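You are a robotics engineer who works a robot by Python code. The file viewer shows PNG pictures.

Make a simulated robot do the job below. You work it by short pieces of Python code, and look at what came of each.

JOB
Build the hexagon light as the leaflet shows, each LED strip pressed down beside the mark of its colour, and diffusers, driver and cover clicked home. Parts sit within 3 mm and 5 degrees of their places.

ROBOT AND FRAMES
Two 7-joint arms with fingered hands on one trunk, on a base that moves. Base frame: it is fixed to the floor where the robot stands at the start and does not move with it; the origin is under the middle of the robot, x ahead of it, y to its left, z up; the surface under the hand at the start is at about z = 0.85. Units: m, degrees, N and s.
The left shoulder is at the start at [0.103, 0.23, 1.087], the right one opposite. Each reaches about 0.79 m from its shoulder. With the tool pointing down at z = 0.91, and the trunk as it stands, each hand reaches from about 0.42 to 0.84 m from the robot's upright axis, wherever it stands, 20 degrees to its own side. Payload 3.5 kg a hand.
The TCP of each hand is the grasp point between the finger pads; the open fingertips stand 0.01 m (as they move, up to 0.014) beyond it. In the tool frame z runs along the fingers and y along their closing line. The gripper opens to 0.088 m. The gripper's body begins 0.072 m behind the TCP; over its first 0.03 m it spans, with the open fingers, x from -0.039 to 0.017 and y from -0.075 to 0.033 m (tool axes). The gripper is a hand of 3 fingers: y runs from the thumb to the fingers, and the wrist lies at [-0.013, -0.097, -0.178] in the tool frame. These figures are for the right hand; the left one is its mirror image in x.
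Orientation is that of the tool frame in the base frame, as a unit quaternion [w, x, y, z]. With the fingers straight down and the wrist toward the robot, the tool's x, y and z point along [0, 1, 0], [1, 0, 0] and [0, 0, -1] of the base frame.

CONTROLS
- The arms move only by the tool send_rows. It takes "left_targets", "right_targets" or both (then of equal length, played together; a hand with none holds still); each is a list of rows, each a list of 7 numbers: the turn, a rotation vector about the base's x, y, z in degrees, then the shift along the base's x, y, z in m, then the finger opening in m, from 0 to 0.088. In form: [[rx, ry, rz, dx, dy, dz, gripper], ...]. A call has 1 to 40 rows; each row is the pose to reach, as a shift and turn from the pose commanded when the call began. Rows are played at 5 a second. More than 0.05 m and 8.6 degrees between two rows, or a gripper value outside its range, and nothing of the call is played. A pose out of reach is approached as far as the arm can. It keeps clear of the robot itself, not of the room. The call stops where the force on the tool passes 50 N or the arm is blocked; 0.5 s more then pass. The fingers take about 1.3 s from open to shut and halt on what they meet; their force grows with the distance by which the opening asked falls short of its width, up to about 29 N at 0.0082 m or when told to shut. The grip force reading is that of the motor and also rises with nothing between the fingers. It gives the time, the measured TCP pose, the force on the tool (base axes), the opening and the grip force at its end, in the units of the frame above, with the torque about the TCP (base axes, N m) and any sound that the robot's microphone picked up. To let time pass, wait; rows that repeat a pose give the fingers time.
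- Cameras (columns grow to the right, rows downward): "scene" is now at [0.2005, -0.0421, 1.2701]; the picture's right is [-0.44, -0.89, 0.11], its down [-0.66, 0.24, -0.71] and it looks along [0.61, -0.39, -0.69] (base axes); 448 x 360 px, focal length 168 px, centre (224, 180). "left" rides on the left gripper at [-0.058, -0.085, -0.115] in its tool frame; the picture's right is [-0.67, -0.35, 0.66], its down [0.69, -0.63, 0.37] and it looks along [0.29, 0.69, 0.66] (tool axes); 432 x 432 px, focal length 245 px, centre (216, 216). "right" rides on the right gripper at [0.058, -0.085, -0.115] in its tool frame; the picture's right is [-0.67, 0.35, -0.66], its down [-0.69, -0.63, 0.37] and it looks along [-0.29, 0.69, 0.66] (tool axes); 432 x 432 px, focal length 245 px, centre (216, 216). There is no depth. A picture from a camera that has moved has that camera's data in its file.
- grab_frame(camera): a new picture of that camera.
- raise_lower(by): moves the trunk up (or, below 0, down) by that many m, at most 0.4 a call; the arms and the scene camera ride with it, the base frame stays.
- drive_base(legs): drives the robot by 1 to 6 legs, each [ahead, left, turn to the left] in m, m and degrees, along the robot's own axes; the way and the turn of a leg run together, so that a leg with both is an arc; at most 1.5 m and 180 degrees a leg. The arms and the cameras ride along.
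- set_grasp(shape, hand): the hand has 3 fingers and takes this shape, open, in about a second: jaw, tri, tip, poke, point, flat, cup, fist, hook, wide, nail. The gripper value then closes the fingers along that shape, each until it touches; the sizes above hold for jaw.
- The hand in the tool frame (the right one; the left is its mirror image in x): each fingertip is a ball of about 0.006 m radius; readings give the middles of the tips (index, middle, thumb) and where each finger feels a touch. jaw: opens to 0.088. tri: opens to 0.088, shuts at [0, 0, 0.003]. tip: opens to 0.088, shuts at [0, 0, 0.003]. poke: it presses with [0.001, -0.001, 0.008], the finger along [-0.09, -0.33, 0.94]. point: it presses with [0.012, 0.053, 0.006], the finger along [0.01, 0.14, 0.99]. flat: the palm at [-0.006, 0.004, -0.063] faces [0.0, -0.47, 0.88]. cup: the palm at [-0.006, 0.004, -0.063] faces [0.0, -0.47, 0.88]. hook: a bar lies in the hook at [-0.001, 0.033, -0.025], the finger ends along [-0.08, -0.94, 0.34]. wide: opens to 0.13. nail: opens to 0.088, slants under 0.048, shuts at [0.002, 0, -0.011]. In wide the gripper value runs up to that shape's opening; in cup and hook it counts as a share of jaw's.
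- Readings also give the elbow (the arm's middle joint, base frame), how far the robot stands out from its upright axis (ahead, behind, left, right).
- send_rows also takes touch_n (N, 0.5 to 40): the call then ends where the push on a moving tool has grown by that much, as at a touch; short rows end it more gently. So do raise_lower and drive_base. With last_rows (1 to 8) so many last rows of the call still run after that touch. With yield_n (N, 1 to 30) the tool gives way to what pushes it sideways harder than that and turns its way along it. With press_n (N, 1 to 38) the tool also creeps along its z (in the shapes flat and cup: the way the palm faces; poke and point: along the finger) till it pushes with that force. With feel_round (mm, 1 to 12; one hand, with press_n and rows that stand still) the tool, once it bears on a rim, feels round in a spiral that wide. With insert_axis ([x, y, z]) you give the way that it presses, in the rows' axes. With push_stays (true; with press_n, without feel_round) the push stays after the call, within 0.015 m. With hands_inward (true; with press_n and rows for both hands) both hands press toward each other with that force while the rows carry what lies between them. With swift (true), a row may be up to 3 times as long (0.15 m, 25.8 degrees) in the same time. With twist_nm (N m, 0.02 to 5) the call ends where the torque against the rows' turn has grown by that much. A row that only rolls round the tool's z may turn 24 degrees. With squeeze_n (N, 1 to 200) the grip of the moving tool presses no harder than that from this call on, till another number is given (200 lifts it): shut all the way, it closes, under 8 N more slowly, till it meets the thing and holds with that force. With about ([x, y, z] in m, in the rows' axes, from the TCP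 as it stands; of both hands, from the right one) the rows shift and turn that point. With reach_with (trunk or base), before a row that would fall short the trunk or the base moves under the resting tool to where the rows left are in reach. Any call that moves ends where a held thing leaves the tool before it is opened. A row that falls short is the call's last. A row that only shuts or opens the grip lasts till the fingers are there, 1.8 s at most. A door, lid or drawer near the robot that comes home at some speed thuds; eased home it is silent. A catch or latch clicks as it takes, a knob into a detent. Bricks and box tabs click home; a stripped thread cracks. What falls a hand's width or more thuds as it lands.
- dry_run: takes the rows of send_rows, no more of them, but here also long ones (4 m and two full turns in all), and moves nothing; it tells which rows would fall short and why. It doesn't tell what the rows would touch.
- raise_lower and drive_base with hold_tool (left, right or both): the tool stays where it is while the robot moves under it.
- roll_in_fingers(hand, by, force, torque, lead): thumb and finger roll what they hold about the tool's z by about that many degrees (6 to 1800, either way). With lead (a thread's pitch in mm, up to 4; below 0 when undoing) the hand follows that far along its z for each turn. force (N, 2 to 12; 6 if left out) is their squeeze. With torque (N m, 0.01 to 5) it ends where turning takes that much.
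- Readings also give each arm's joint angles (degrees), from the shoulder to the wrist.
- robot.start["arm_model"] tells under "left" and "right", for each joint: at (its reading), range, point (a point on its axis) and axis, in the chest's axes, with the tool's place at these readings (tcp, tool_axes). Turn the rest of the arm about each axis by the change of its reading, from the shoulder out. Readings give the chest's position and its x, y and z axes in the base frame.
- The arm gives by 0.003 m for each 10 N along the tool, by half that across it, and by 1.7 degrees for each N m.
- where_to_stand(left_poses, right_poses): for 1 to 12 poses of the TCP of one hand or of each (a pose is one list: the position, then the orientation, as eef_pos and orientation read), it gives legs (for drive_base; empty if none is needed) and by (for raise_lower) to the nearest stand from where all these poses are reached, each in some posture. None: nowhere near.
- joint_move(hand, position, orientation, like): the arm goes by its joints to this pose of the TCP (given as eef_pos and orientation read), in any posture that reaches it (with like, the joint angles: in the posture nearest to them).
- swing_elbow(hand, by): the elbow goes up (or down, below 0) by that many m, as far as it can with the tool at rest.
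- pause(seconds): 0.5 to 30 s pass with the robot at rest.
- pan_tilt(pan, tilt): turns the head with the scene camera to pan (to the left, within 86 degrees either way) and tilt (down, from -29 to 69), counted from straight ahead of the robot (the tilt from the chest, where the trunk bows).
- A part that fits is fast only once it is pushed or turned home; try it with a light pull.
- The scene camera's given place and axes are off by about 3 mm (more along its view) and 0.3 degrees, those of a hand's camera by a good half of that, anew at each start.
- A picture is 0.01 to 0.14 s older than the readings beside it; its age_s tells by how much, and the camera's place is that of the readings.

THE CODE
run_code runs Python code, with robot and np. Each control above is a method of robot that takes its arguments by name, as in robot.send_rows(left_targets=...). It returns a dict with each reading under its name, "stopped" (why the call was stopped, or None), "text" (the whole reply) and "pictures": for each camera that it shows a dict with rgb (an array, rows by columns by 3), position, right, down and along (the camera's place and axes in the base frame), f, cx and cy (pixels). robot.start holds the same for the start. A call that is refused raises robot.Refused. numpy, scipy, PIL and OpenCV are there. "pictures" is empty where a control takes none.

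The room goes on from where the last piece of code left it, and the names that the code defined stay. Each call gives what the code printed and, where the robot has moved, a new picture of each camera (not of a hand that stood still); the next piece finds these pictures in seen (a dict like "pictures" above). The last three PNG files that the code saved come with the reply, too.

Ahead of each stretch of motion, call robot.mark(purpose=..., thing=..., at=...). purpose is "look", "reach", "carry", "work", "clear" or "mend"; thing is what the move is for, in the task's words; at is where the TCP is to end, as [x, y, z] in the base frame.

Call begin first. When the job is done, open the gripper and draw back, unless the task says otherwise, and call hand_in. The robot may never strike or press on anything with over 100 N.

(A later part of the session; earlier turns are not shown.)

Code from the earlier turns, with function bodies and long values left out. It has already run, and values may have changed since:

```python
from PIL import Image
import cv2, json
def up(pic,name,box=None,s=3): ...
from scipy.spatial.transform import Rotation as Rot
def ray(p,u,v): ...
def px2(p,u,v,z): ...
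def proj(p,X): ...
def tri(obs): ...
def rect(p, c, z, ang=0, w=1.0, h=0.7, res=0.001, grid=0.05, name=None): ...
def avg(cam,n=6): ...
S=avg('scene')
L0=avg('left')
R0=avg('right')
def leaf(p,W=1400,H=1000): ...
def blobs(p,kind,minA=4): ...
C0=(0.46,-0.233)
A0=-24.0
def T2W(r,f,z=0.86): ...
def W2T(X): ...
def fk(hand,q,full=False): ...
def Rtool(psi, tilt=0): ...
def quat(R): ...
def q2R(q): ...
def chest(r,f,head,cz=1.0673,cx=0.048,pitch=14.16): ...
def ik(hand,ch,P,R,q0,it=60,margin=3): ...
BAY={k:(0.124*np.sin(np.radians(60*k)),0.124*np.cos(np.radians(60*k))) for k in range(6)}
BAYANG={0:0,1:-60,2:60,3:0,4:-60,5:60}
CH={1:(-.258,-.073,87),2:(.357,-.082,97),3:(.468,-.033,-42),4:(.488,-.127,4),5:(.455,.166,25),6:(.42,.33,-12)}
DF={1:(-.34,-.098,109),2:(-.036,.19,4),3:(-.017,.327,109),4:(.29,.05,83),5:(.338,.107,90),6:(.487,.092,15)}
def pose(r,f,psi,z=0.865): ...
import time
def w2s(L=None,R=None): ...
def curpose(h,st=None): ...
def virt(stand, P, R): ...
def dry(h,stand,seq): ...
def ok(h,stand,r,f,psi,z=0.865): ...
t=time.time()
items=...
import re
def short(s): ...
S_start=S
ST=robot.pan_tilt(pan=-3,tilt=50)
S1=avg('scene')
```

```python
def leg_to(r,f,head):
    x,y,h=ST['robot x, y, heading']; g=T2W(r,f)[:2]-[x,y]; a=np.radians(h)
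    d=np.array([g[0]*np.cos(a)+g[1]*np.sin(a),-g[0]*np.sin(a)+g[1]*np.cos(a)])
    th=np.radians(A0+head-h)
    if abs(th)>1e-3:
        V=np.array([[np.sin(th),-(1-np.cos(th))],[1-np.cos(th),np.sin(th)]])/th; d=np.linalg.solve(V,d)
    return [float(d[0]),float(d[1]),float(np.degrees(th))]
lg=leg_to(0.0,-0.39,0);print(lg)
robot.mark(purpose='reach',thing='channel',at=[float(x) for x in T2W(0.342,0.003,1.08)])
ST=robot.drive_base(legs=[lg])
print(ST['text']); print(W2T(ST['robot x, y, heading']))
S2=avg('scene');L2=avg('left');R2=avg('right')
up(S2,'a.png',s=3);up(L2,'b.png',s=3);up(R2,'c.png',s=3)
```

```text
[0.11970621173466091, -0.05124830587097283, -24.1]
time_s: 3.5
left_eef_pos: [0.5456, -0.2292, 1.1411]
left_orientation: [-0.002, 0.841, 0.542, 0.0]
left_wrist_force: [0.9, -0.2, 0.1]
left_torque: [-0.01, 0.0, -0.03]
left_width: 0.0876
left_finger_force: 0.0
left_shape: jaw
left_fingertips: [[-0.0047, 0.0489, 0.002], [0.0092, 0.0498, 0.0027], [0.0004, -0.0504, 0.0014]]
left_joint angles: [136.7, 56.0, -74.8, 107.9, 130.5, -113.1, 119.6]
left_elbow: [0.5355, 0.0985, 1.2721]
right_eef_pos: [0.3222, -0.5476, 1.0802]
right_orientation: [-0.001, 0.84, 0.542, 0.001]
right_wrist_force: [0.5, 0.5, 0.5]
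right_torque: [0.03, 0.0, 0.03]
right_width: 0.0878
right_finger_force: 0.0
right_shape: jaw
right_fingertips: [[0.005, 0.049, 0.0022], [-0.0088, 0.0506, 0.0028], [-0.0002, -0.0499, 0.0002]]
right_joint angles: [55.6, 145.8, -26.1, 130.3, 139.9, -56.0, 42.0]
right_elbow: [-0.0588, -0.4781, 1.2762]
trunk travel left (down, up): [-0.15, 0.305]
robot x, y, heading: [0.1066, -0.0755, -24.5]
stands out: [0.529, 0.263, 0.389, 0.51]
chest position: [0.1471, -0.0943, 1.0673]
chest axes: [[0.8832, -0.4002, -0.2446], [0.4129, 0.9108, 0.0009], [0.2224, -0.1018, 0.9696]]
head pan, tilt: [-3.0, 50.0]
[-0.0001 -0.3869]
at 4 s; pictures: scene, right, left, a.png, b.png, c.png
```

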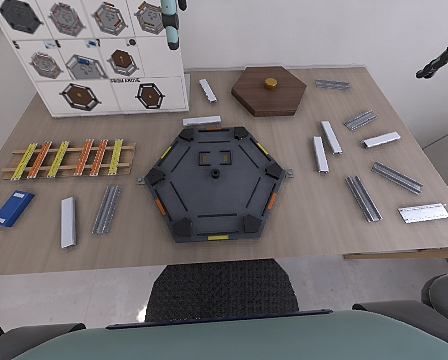

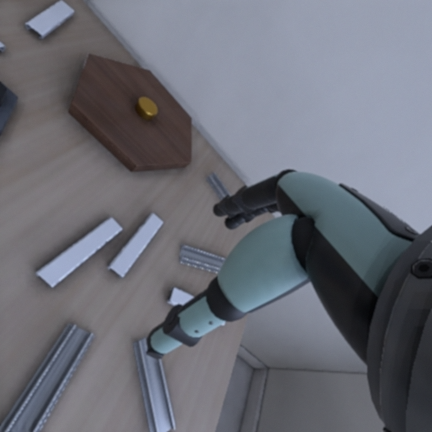

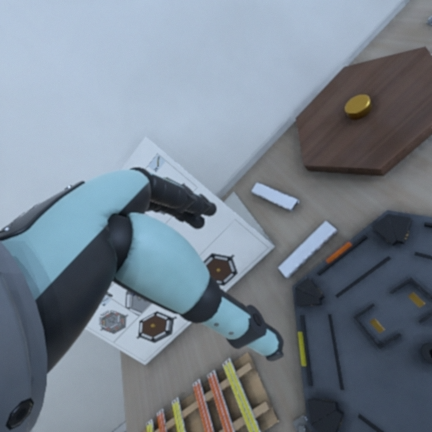

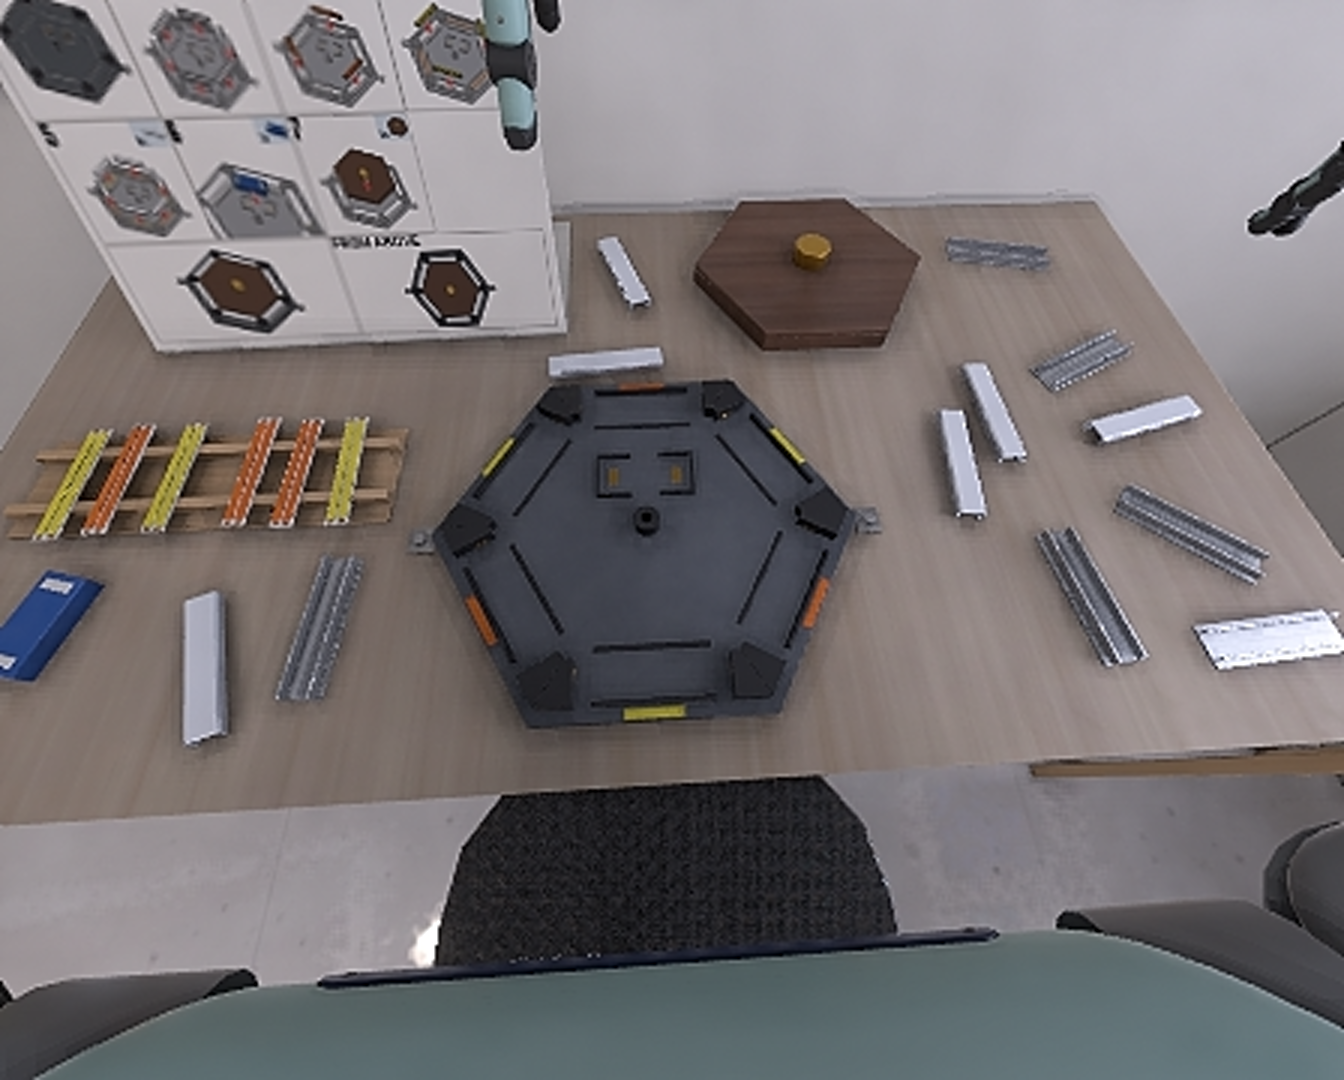

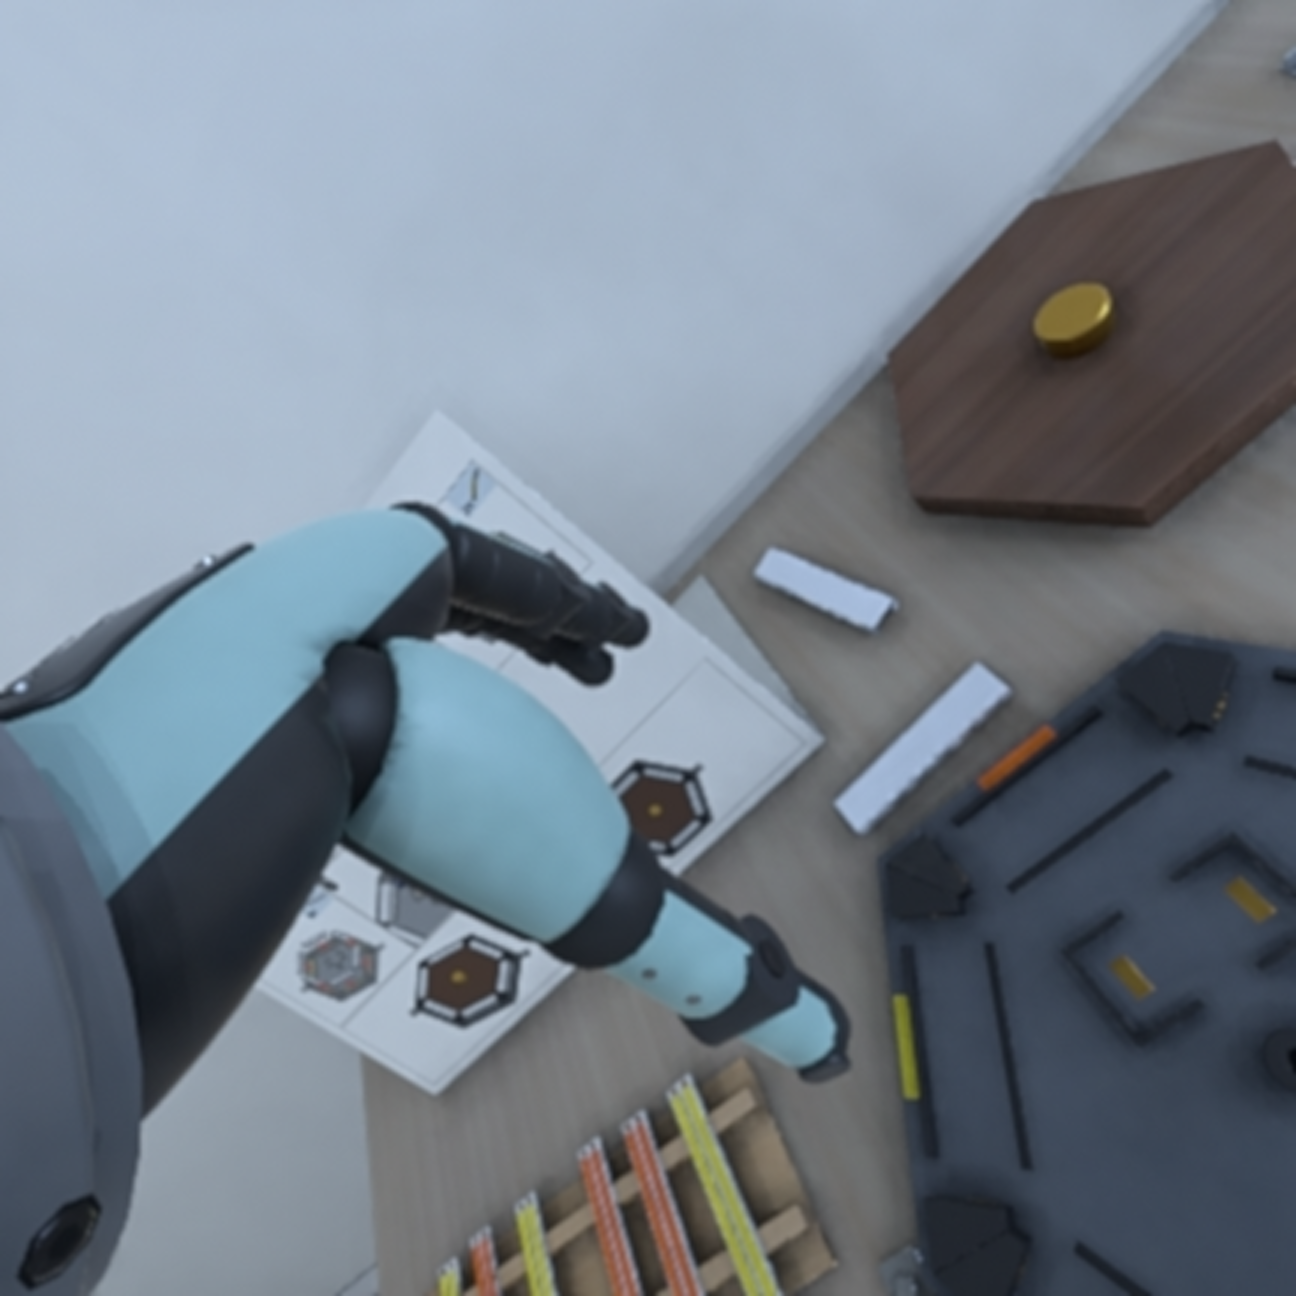

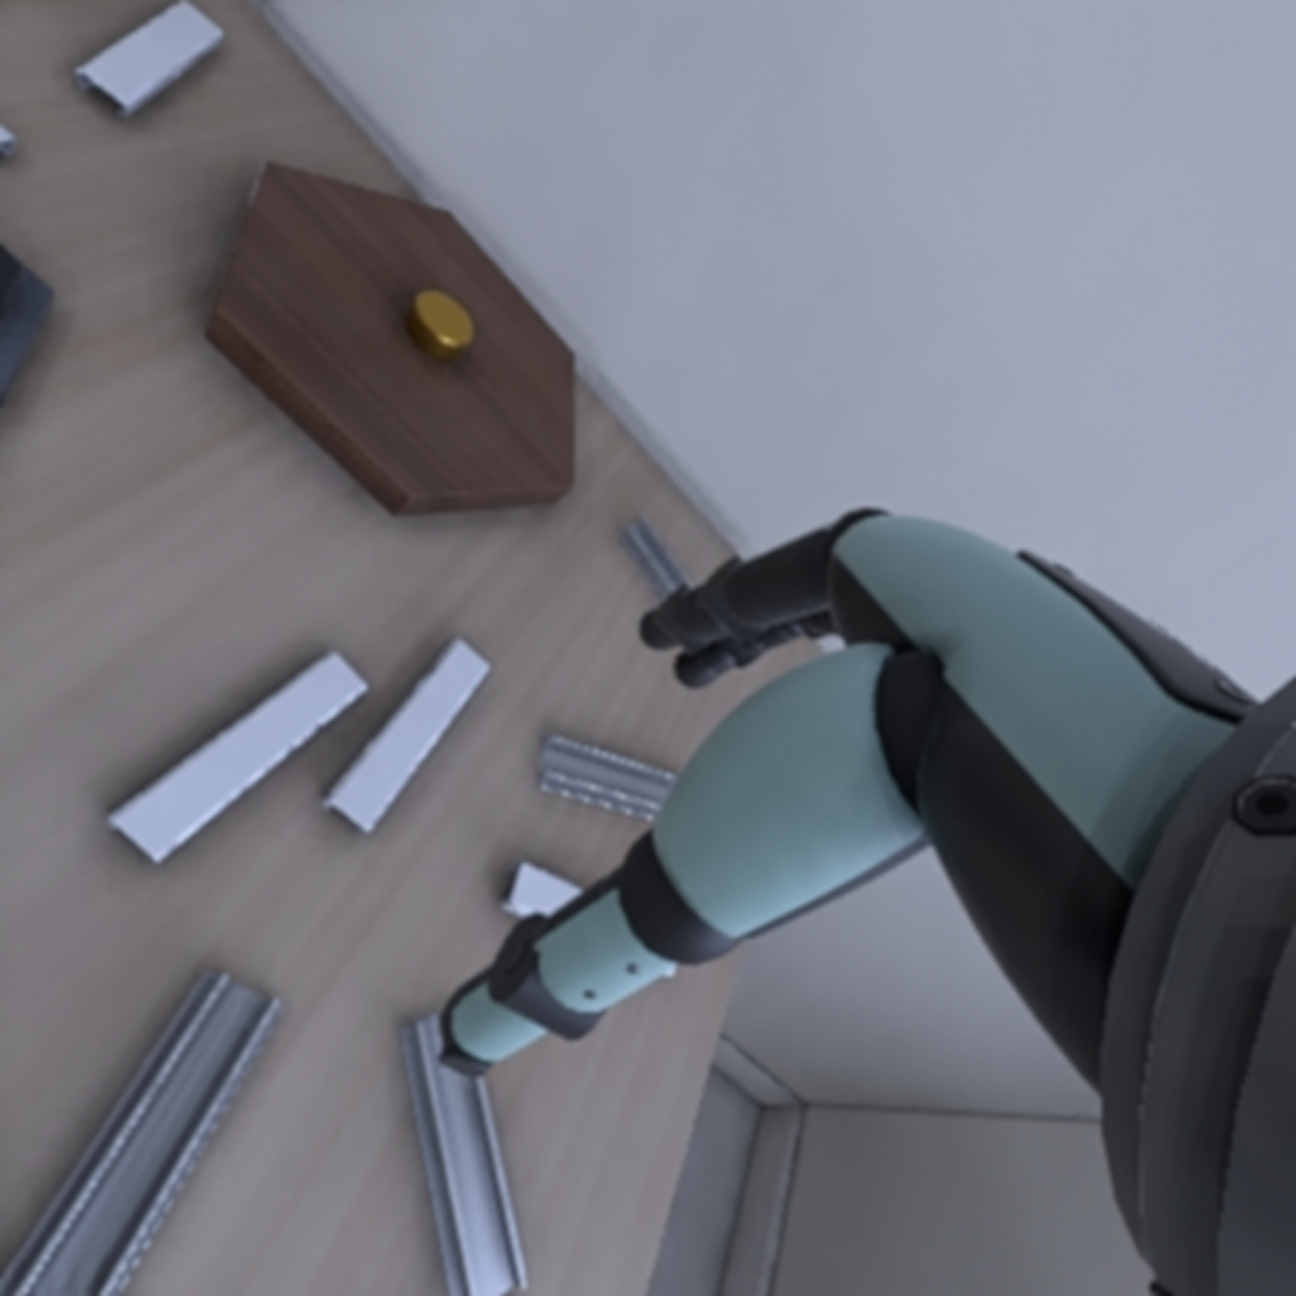

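```python
import pickle
DB={}
def keep(name,p,cam,st=None):
    q=dict(p); q['cam']=cam; st=st or ST
    q['st']={k:v for k,v in st.items() if k not in('pictures','arm_model')}
    DB[name]=q; pickle.dump(DB,open('db.pkl','wb')); return q
keep('S0',S_start,'scene',robot.start);keep('L0',L0,'left',robot.start);keep('R0',R0,'right',robot.start);keep('S1',S1,'scene',robot.start)
keep('S2',S2,'scene');keep('L2',L2,'left');keep('R2',R2,'right')
def overlay(p,name,segs=(),pts=(),circ=(),box=None,s=4,gain=1.0):
    a=p['rgb']; box=box or (0,0,a.shape[1],a.shape[0]); box=[int(b) for b in box]
    box=[max(0,box[0]),max(0,box[1]),min(a.shape[1],box[2]),min(a.shape[0],box[3])]
    im=cv2.resize(np.clip(a[box[1]:box[3],box[0]:box[2]]*gain,0,255).astype(np.uint8),None,fx=s,fy=s,interpolation=cv2.INTER_CUBIC)
    T=lambda X:((proj(p,X)-box[:2])*s-.5)
    I=lambda x:tuple(int(round(v*16)) for v in x)
    for sg in segs:
        col=sg[2] if len(sg)>2 else (0,255,0)
        cv2.line(im,I(T(sg[0])),I(T(sg[1])),col,1,cv2.LINE_AA,4)
    for X in pts: cv2.circle(im,I(T(X)),32,(255,0,0),-1,cv2.LINE_AA,4)
    for X,r in circ:
        d=np.array(X)-p['position']; n=np.linalg.norm(d); d/=n; e1=np.cross(d,[0.3,0.2,1]);e1/=np.linalg.norm(e1);e2=np.cross(d,e1)
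        q=[T(X+r*(np.cos(t)*e1+np.sin(t)*e2)) for t in np.linspace(0,2*np.pi,30)]
        for i in range(29): cv2.line(im,I(q[i]),I(q[i+1]),(255,60,60),1,cv2.LINE_AA,4)
    if name: Image.fromarray(im).save(name)
    return im
def tipsW(h,st):
    p,R=curpose(h,st); return [p+R@np.array(t) for t in st[h+'_fingertips']]
a=overlay(R2,None,circ=[(t,0.006) for t in tipsW('right',ST)],box=(130,180,260,380),s=5,gain=1.5)
b=overlay(L2,None,circ=[(t,0.006) for t in tipsW('left',ST)],box=(172,180,302,380),s=5,gain=1.5)
Image.fromarray(np.hstack([a,b])).save('a.png')
for h,p in (('right',R2),('left',L2),('right',R0),('left',L0)):
    P,R=curpose(h,ST if p is R2 or p is L2 else robot.start); print(h,R.T@(p['position']-P),R.T@p['right'],R.T@p['down'],R.T@p['along'])
rect(S2,C0,0.86,ang=-24,w=0.48,h=0.44,res=0.0004,name='b.png');
rect(L2,C0,0.86,ang=-24,w=0.48,h=0.44,res=0.0004,name='c.png');
```

```text
right [ 0.0582 -0.0869 -0.1156] [-0.6701  0.3486 -0.6554] [-0.6849 -0.6308  0.3647] [-0.2863  0.6932  0.6615]
left [-0.0563 -0.0855 -0.1145] [-0.6706 -0.3465  0.6559] [ 0.6846 -0.6297  0.3672] [0.2858 0.6952 0.6595]
right [ 0.0591 -0.0866 -0.1163] [-0.6692  0.3469 -0.6572] [-0.6856 -0.6292  0.3661] [-0.2863  0.6957  0.6588]
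left [-0.0583 -0.0854 -0.1155] [-0.6694 -0.3465  0.6571] [ 0.6856 -0.6287  0.367 ] [0.2859 0.6962 0.6585]
at 4 s; pictures: a.png, b.png, c.png
```

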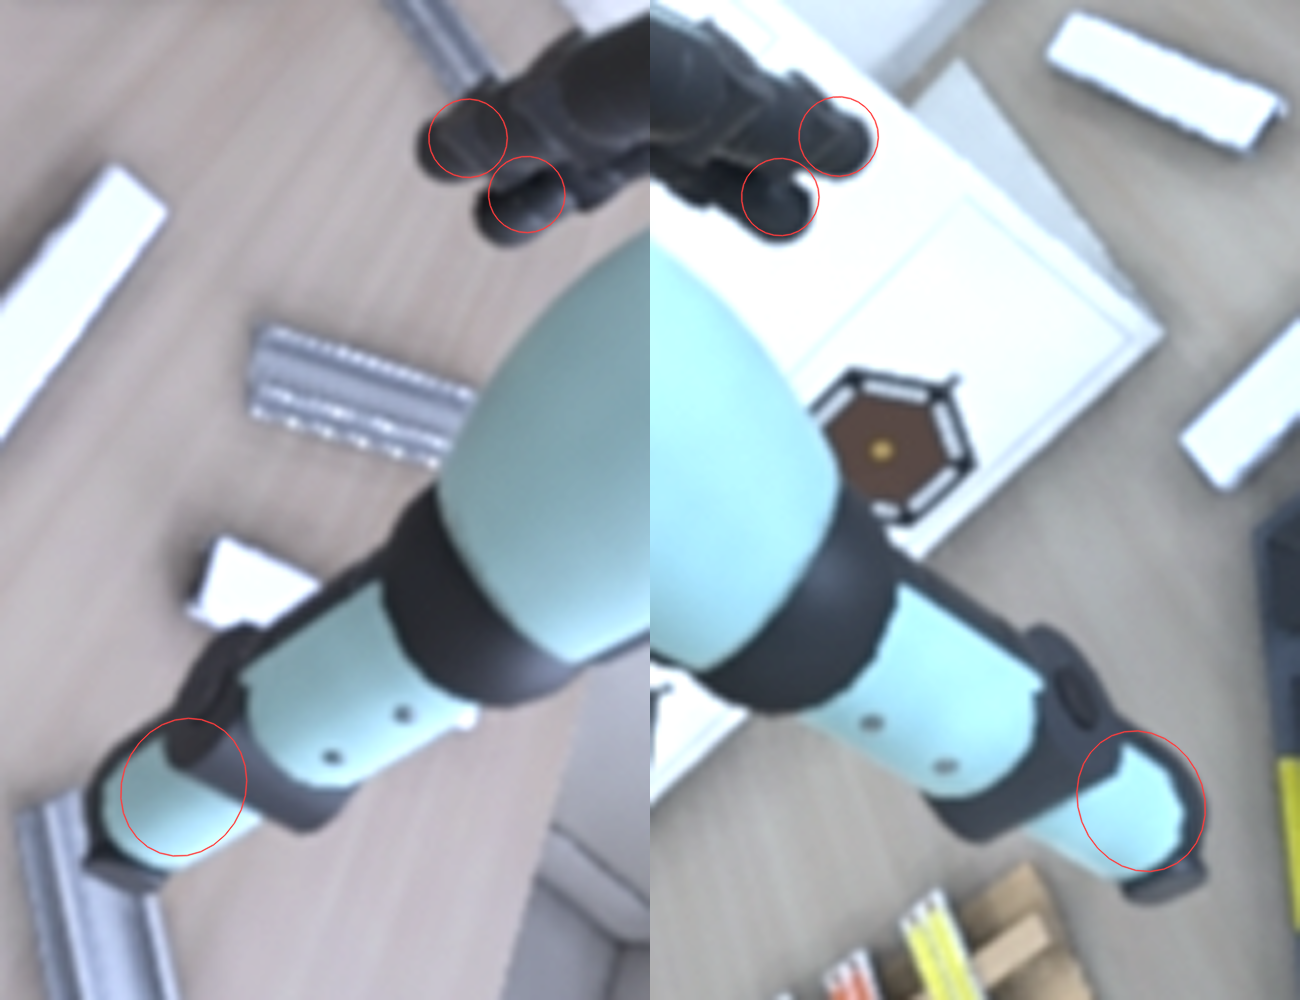

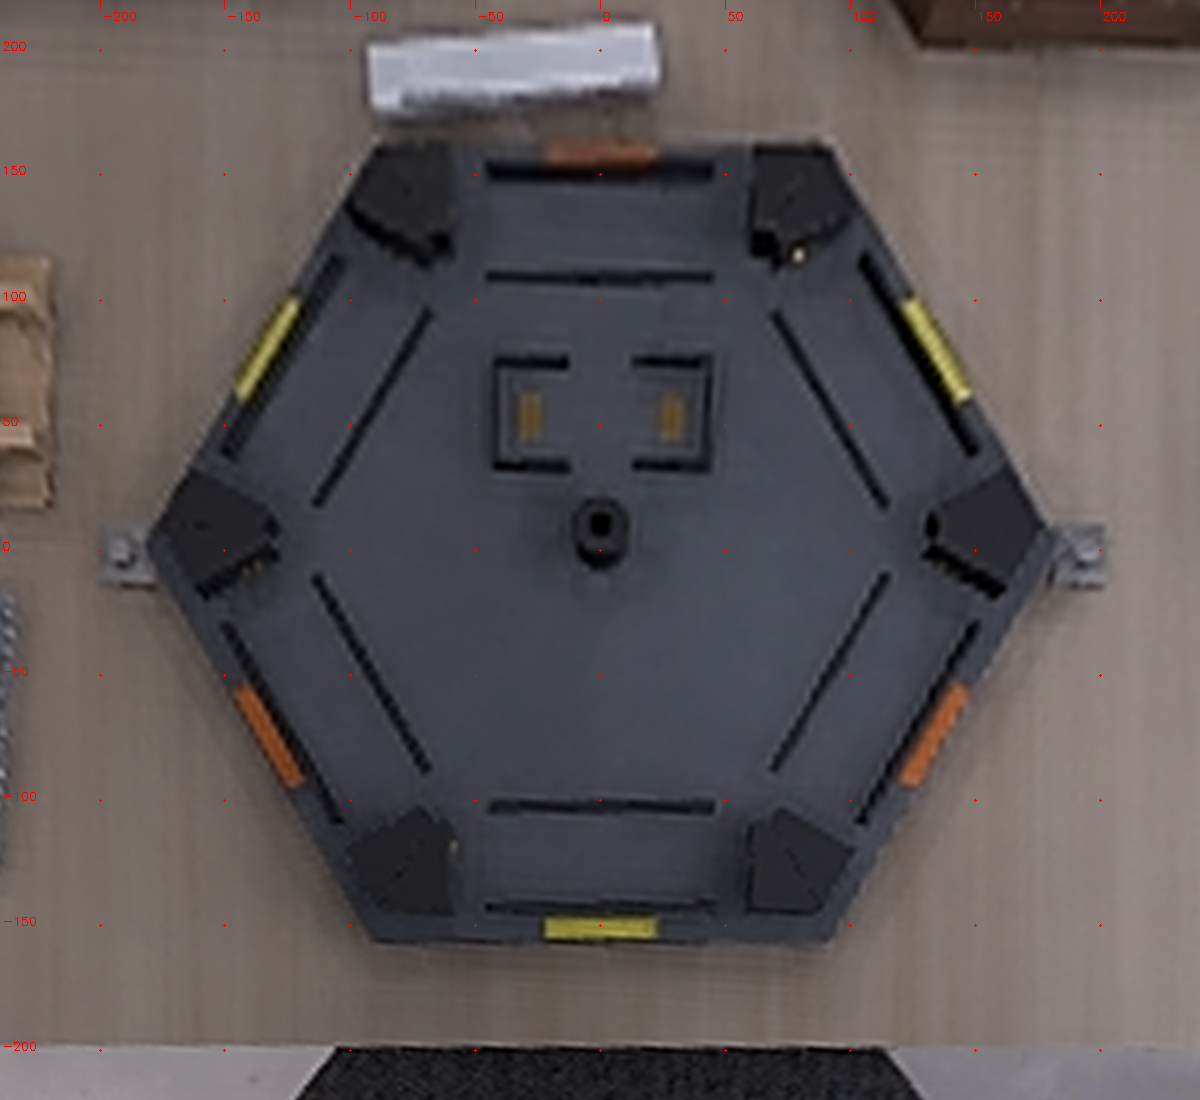

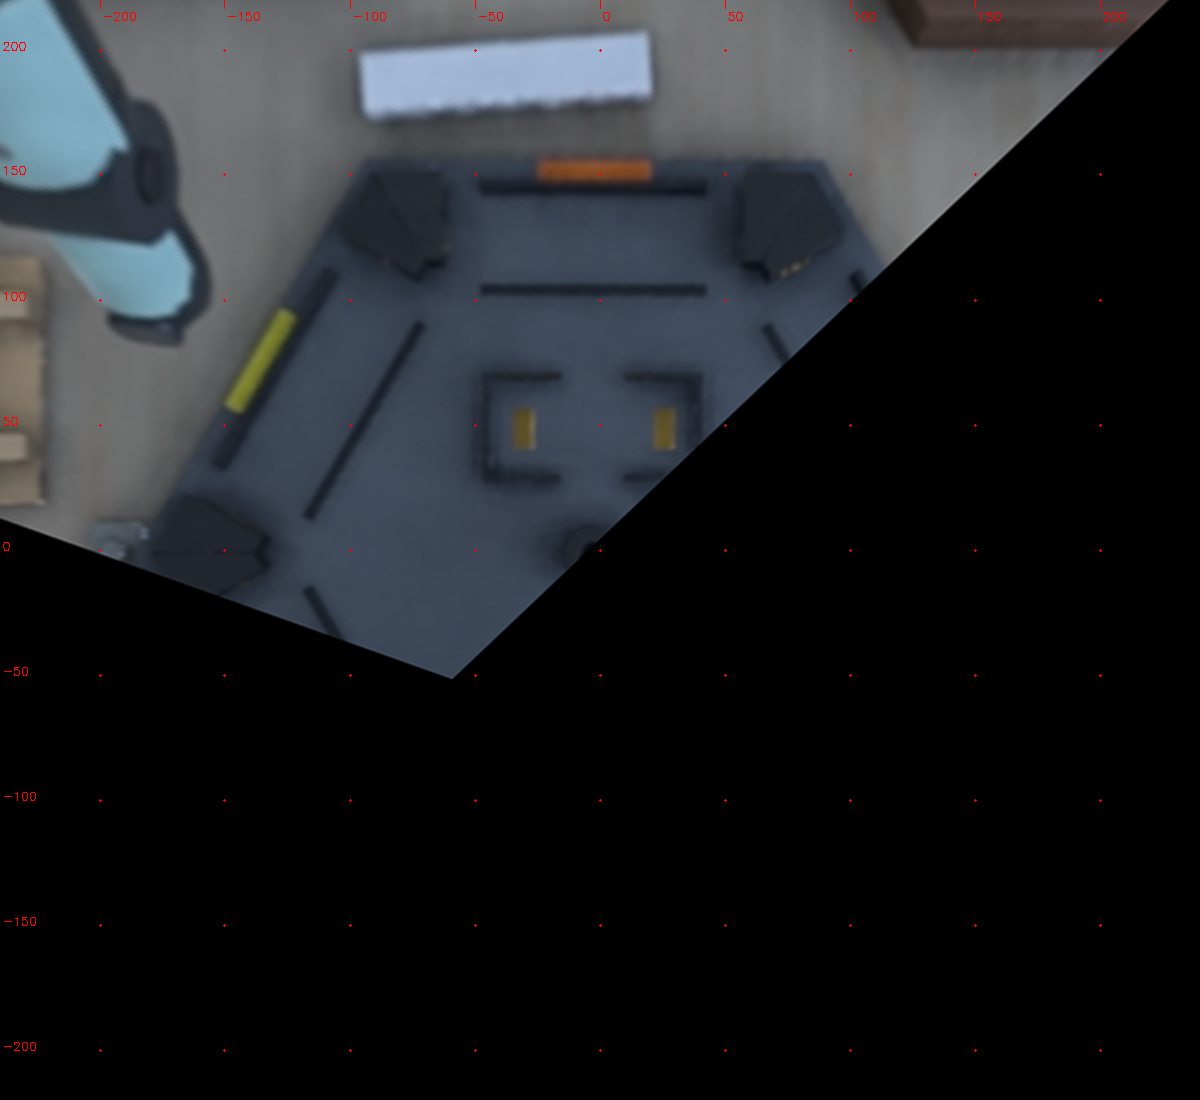

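```python
from scipy.spatial.transform import Slerp
from scipy.interpolate import CubicSpline, PchipInterpolator
CAMOBS={'left':[],'right':[]}
def camR(p): 
    M=np.array([p['right'],p['down'],p['along']]).T; u,_,v=np.linalg.svd(M); return u@v
def note_cam(h,p,st):
    P,R=curpose(h,st); CAMOBS[h].append((R.T@(np.array(p['position'])-P),R.T@camR(p)))
for n in ('L0','R0','L2','R2'): note_cam(DB[n]['cam'],DB[n],DB[n]['st'])
def mount(h):
    return np.mean([o[0] for o in CAMOBS[h]],0),Rot.from_matrix([o[1] for o in CAMOBS[h]]).mean().as_matrix()
def tcp_from(p,h):
    t,Rm=mount(h); R=camR(p)@Rm.T; return np.array(p['position'])-R@t,R
def psi_of(R): return (np.degrees(np.arctan2(R[1,1],R[0,1]))-A0+180)%360-180
def show(h,st=None):
    st=st or ST; P,R=curpose(h,st)
    print(h,'T',np.round(W2T(P)*1000,1),'z %.4f psi %.1f tilt %.1f'%(P[2],psi_of(R),np.degrees(np.arccos(-R[2,2]))),'w',st[h+'_width'],'ff',st[h+'_finger_force'],'F',st[h+'_wrist_force'],'Tq',st[h+'_torque'],'q',st[h+'_joint angles'],'stop',st['stopped'])
def extra(st=None):
    st=st or ST; base=set(robot.start.keys())
    print({k:v for k,v in st.items() if k not in base})
GRIP={'left':0.088,'right':0.088}
def dense(P0_,R0_,g0,wps,blend=0.03):
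    # wps: list of (P,R,g); corners rounded; turn and fingers follow along the way
    Ps=[np.array(P0_)]+[np.array(w[0]) for w in wps]; Rs=[R0_]+[w[1] for w in wps]; gs=[g0]+[w[2] for w in wps]
    rv=[np.zeros(3)]
    for i in range(1,len(Rs)):
        v=Rot.from_matrix(Rs[i]@R0_.T).as_rotvec(); n=np.linalg.norm(v)
        if n>1e-6:
            alt=v*(1-2*np.pi/n)
            if np.linalg.norm(alt-rv[-1])<np.linalg.norm(v-rv[-1]): v=alt
        rv.append(v)
    K=np.array([np.r_[np.degrees(rv[i]),Ps[i]-Ps[0],gs[i]] for i in range(len(Ps))])
    out=[K[0]]
    for i in range(1,len(K)-1):
        l0=np.linalg.norm(K[i,3:6]-K[i-1,3:6])+1e-9;l1=np.linalg.norm(K[i+1,3:6]-K[i,3:6])+1e-9
        a=K[i]+(K[i-1]-K[i])*min(.5,blend/l0); b=K[i]+(K[i+1]-K[i])*min(.5,blend/l1)
        for t in np.linspace(0,1,20): out.append((1-t)**2*a+2*t*(1-t)*K[i]+t*t*b)
    out.append(K[-1]); return np.array(out)
def cost(D,v,w):
    d=np.diff(D,axis=0); return np.r_[0,np.cumsum(np.maximum(np.maximum(np.linalg.norm(d[:,3:6],axis=1)/v,np.linalg.norm(d[:,:3],axis=1)/w),np.abs(d[:,6])/0.02)+1e-9)]
def sample(D,n,v,w):
    s=cost(D,v,w); sp=np.ones(n)
    if n>=4: sp[0]=.5; sp[-1]=.35; sp[-2]=.75
    u=np.cumsum(sp)/sp.sum()*s[-1]
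    return np.array([np.interp(u,s,D[:,j]) for j in range(7)]).T
def nrows(D,v,w):
    c=cost(D,v,w)[-1]; return int(np.ceil(c)) if c<=2 else int(np.ceil(c+1.4))
CMD={}
def start_pose(h):
    if h in CMD: return CMD[h]
    p=robot.grab_frame(camera=h)['pictures'][h]; return tcp_from(p,h)
def plan(v=0.042,w=7.8,blend=0.03,**hw):
    D={h:dense(*start_pose(h),GRIP[h],hw[h],blend) for h in hw}
    n=max(1,max(nrows(D[h],v,w) for h in D))
    return {h+'_targets':[[float(x) for x in r] for r in sample(D[h],n,v,w)] for h in D}
def send(rows,**kw):
    global ST
    ST=robot.send_rows(**rows,**kw)
    for k in rows:
        h=k.split('_')[0]; GRIP[h]=rows[k][-1][6]; show(h)
    extra(); return ST
def WP(r,f,z,psi,g,tilt=0): return (T2W(r,f,z),Rtool(psi,tilt),g)
def check(rows):
    o=robot.dry_run(**rows); print(len(list(rows.values())[0]),'rows;',' | '.join(l for l in o['text'].split('\n') if 'fingertips' not in l)); return o
def snap(name,cam,n=4):
    p=avg(cam,n)
    if cam!='scene': note_cam(cam,p,ST)
    return keep(name,p,cam)
def mark(purpose,thing,P): robot.mark(purpose=purpose,thing=thing,at=[round(float(x),4) for x in P])
rows=plan(right=[WP(.455,.166,0.915,25,0.052)],left=[WP(-.258,.05,0.99,-93,0.052)])
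check(rows);
rect(S2,T2W(0.42,0.12),0.853,ang=-24,w=0.4,h=0.6,res=0.0006,name='a.png');
rect(R2,T2W(0.42,0.12),0.853,ang=-24,w=0.4,h=0.6,res=0.0006,name='b.png');
```

```text
14 rows; every row is in reach
at 4 s; pictures: scene, a.png, b.png
```

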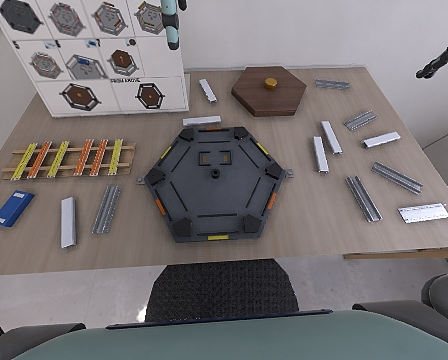

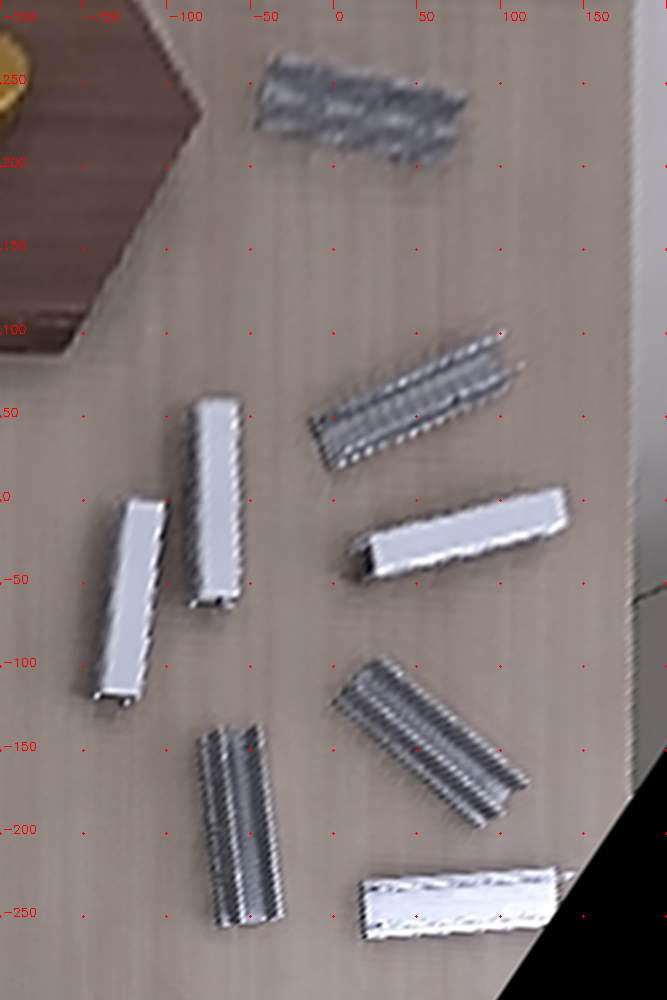

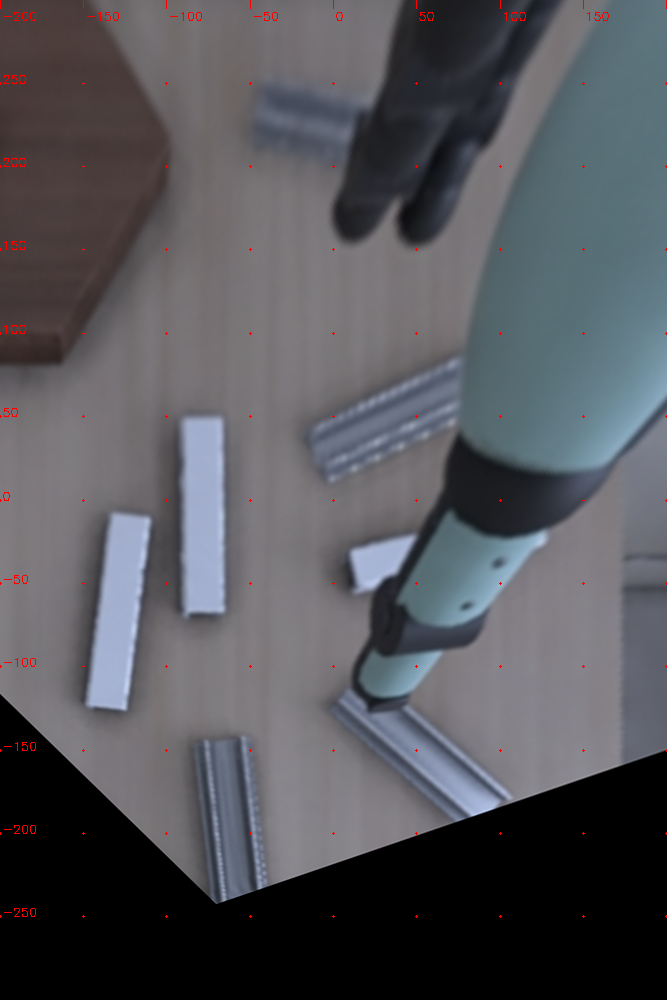

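```python
rows=plan(right=[WP(.461,.168,0.905,24,0.052)],left=[WP(-.258,.05,0.99,-93,0.052)])
check(rows)
mark('reach','channel',T2W(.461,.168,.905))
send(rows)
print(ST['right_fingertips'],ST['left_fingertips'],ST['chest position'])
R3=snap('R3','right');L3=snap('L3','left');S3=snap('S3','scene')
for h in CAMOBS:
    for o in CAMOBS[h]: print(h,o[0],Rot.from_matrix(o[1]).as_rotvec(degrees=True))
up(R3,'a.png',s=3);up(L3,'b.png',s=3)
```

```text
14 rows; every row is in reach
code13:17: RuntimeWarning: invalid value encountered in arccos
  print(h,'T',np.round(W2T(P)*1000,1),'z %.4f psi %.1f tilt %.1f'%(P[2],psi_of(R),np.degrees(np.arccos(-R[2,2]))),'w',st[h+'_width'],'ff',st[h+'_finger_force'],'F',st[h+'_wrist_force'],'Tq',st[h+'_torque'],'q',st[h+'_joint angles'],'stop',st['stopped'])
right T [461.6 166.2] z 0.9082 psi 24.0 tilt nan w 0.0516 ff 0.1 F [0.2, -0.2, -0.6] Tq [0.02, -0.01, 0.02] q [50.9, 95.3, -37.5, 88.3, 124.8, -60.7, -2.9] stop None
left T [-257.9   49.9] z 0.9910 psi -93.0 tilt 0.2 w 0.0515 ff 0.2 F [0.3, -1.0, -0.3] Tq [0.01, 0.01, 0.03] q [67.1, 90.8, -34.4, 110.4, 159.0, -94.3, -24.2] stop None
{"left joints allow a turn about the tool's z of": [10.0, -140.0], "right joints allow a turn about the tool's z of": [120.0, -70.0]}
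[[0.0049, 0.0321, 0.0029], [-0.0089, 0.032, 0.0028], [-0.0006, -0.0316, 0.0024]] [[-0.0052, 0.0324, 0.0034], [0.0083, 0.0322, 0.0029], [0.0003, -0.0337, 0.0016]] [0.1473, -0.0935, 1.0672]
left [-0.0583 -0.0854 -0.1155] [ -41.7005  -47.0143 -130.7485]
left [-0.0563 -0.0855 -0.1145] [ -41.6314  -46.9692 -130.8526]
left [-0.0584 -0.0842 -0.1166] [ -41.6622  -46.7932 -130.8249]
right [ 0.0591 -0.0866 -0.1163] [-41.7164  46.9496 130.7552]
right [ 0.0582 -0.0869 -0.1156] [-41.5995  46.7338 130.869 ]
right [ 0.0598 -0.0839 -0.1153] [-41.6428  46.8399 130.9121]
at 7 s; pictures: scene, right, left, a.png, b.png
```

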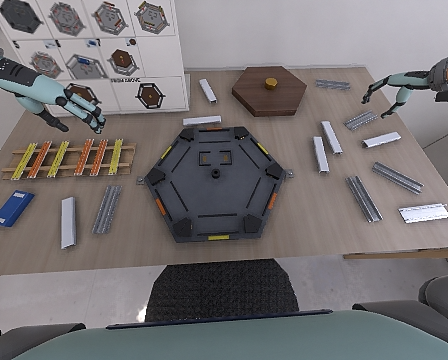

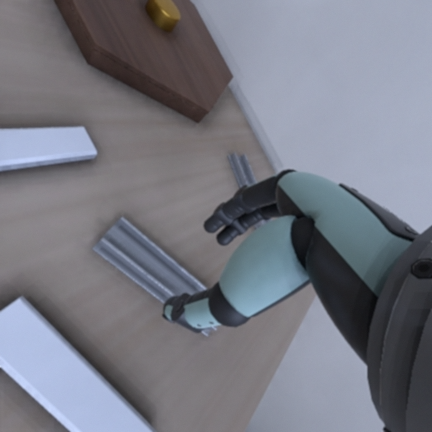

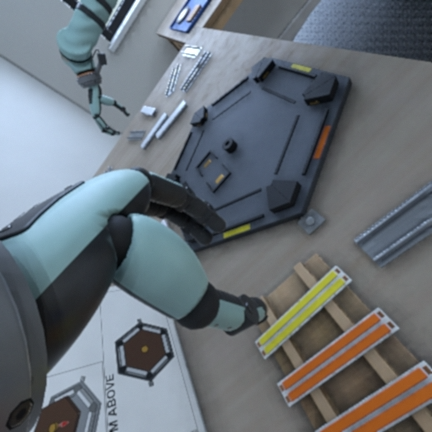

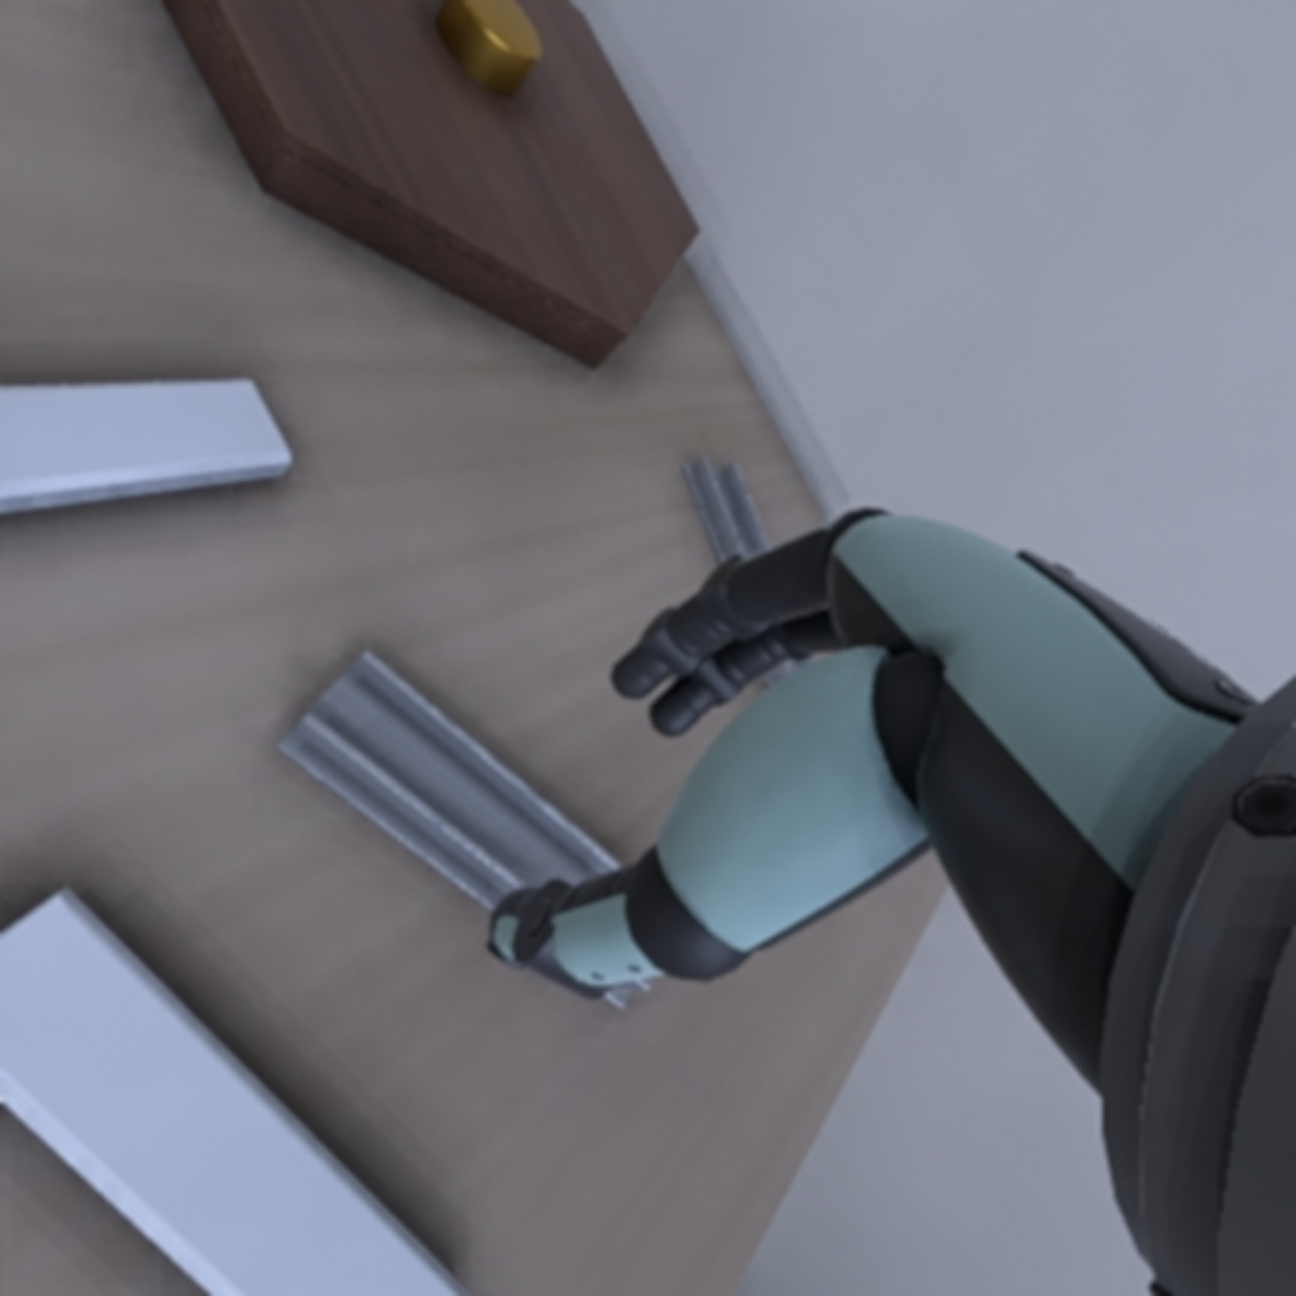

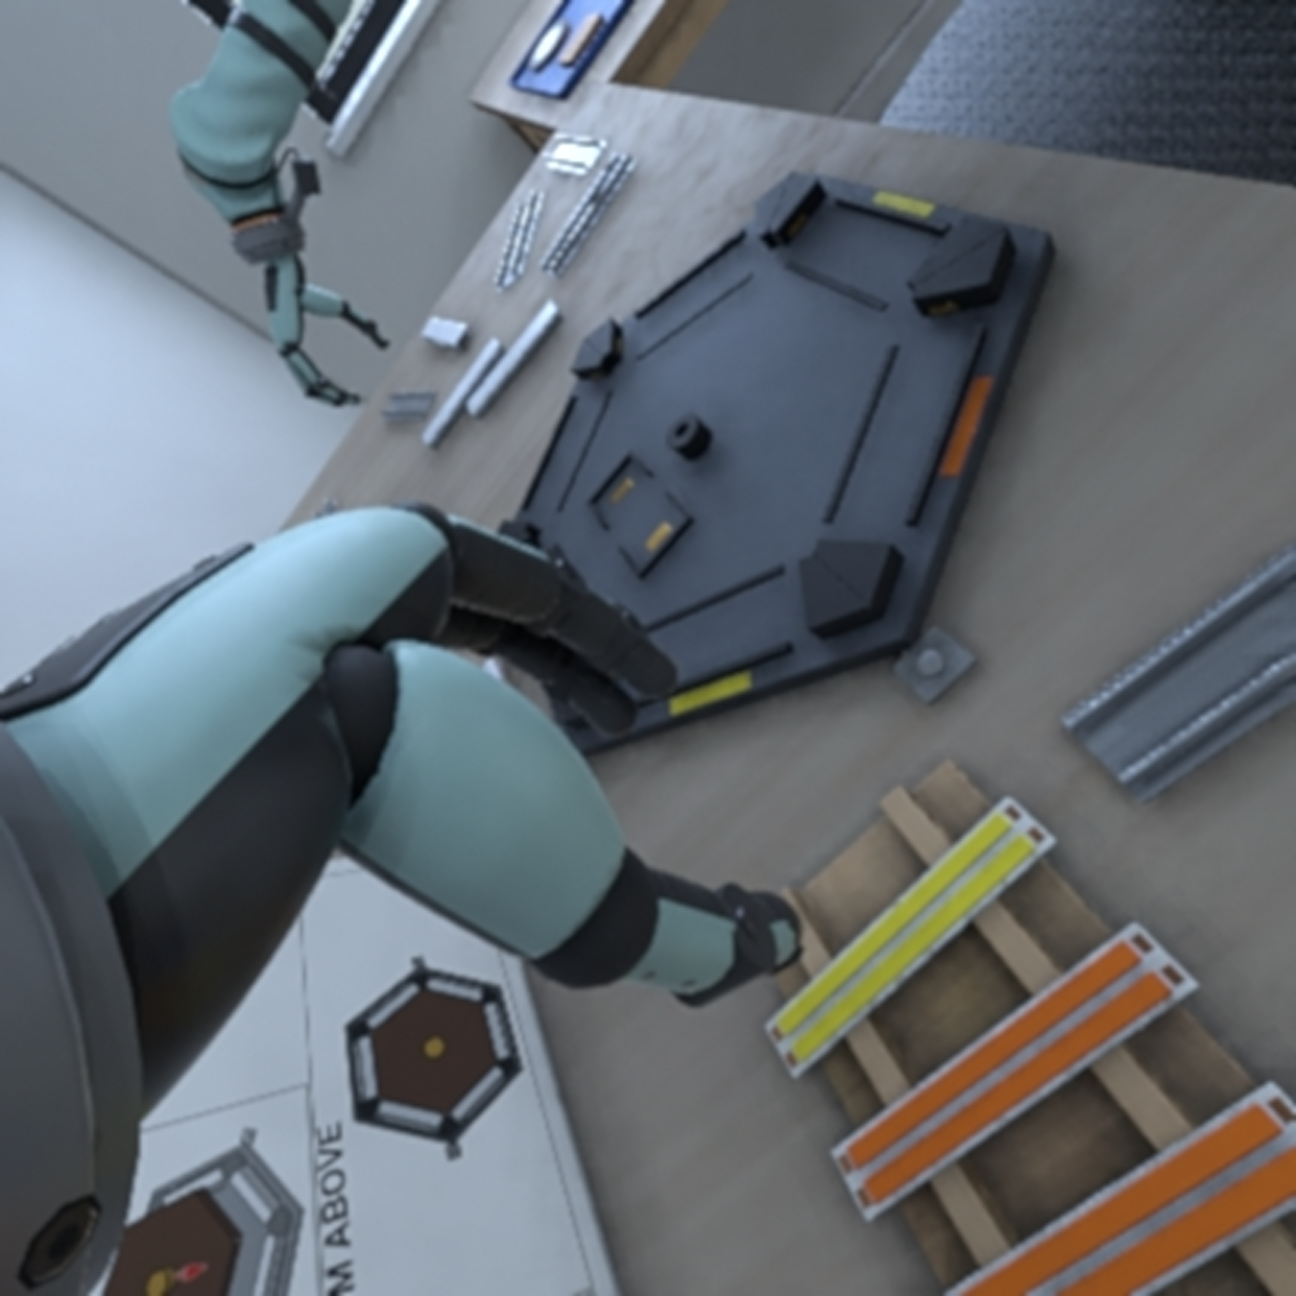

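```python
R3=snap('R3','right',12);L3=snap('L3','left',12)
overlay(L3,'a.png',box=(245,250,432,432),s=7,gain=1.2);
a=overlay(L3,None,box=(345,170,432,280),s=8,gain=1.5);b=overlay(R3,None,box=(85,205,172,315),s=8,gain=1.5)
Image.fromarray(np.hstack([a,b])).save('b.png')
overlay(L3,'c.png',box=(180,50,360,250),s=7,gain=2.0);
```

```text
at 7 s; pictures: a.png, b.png, c.png
```

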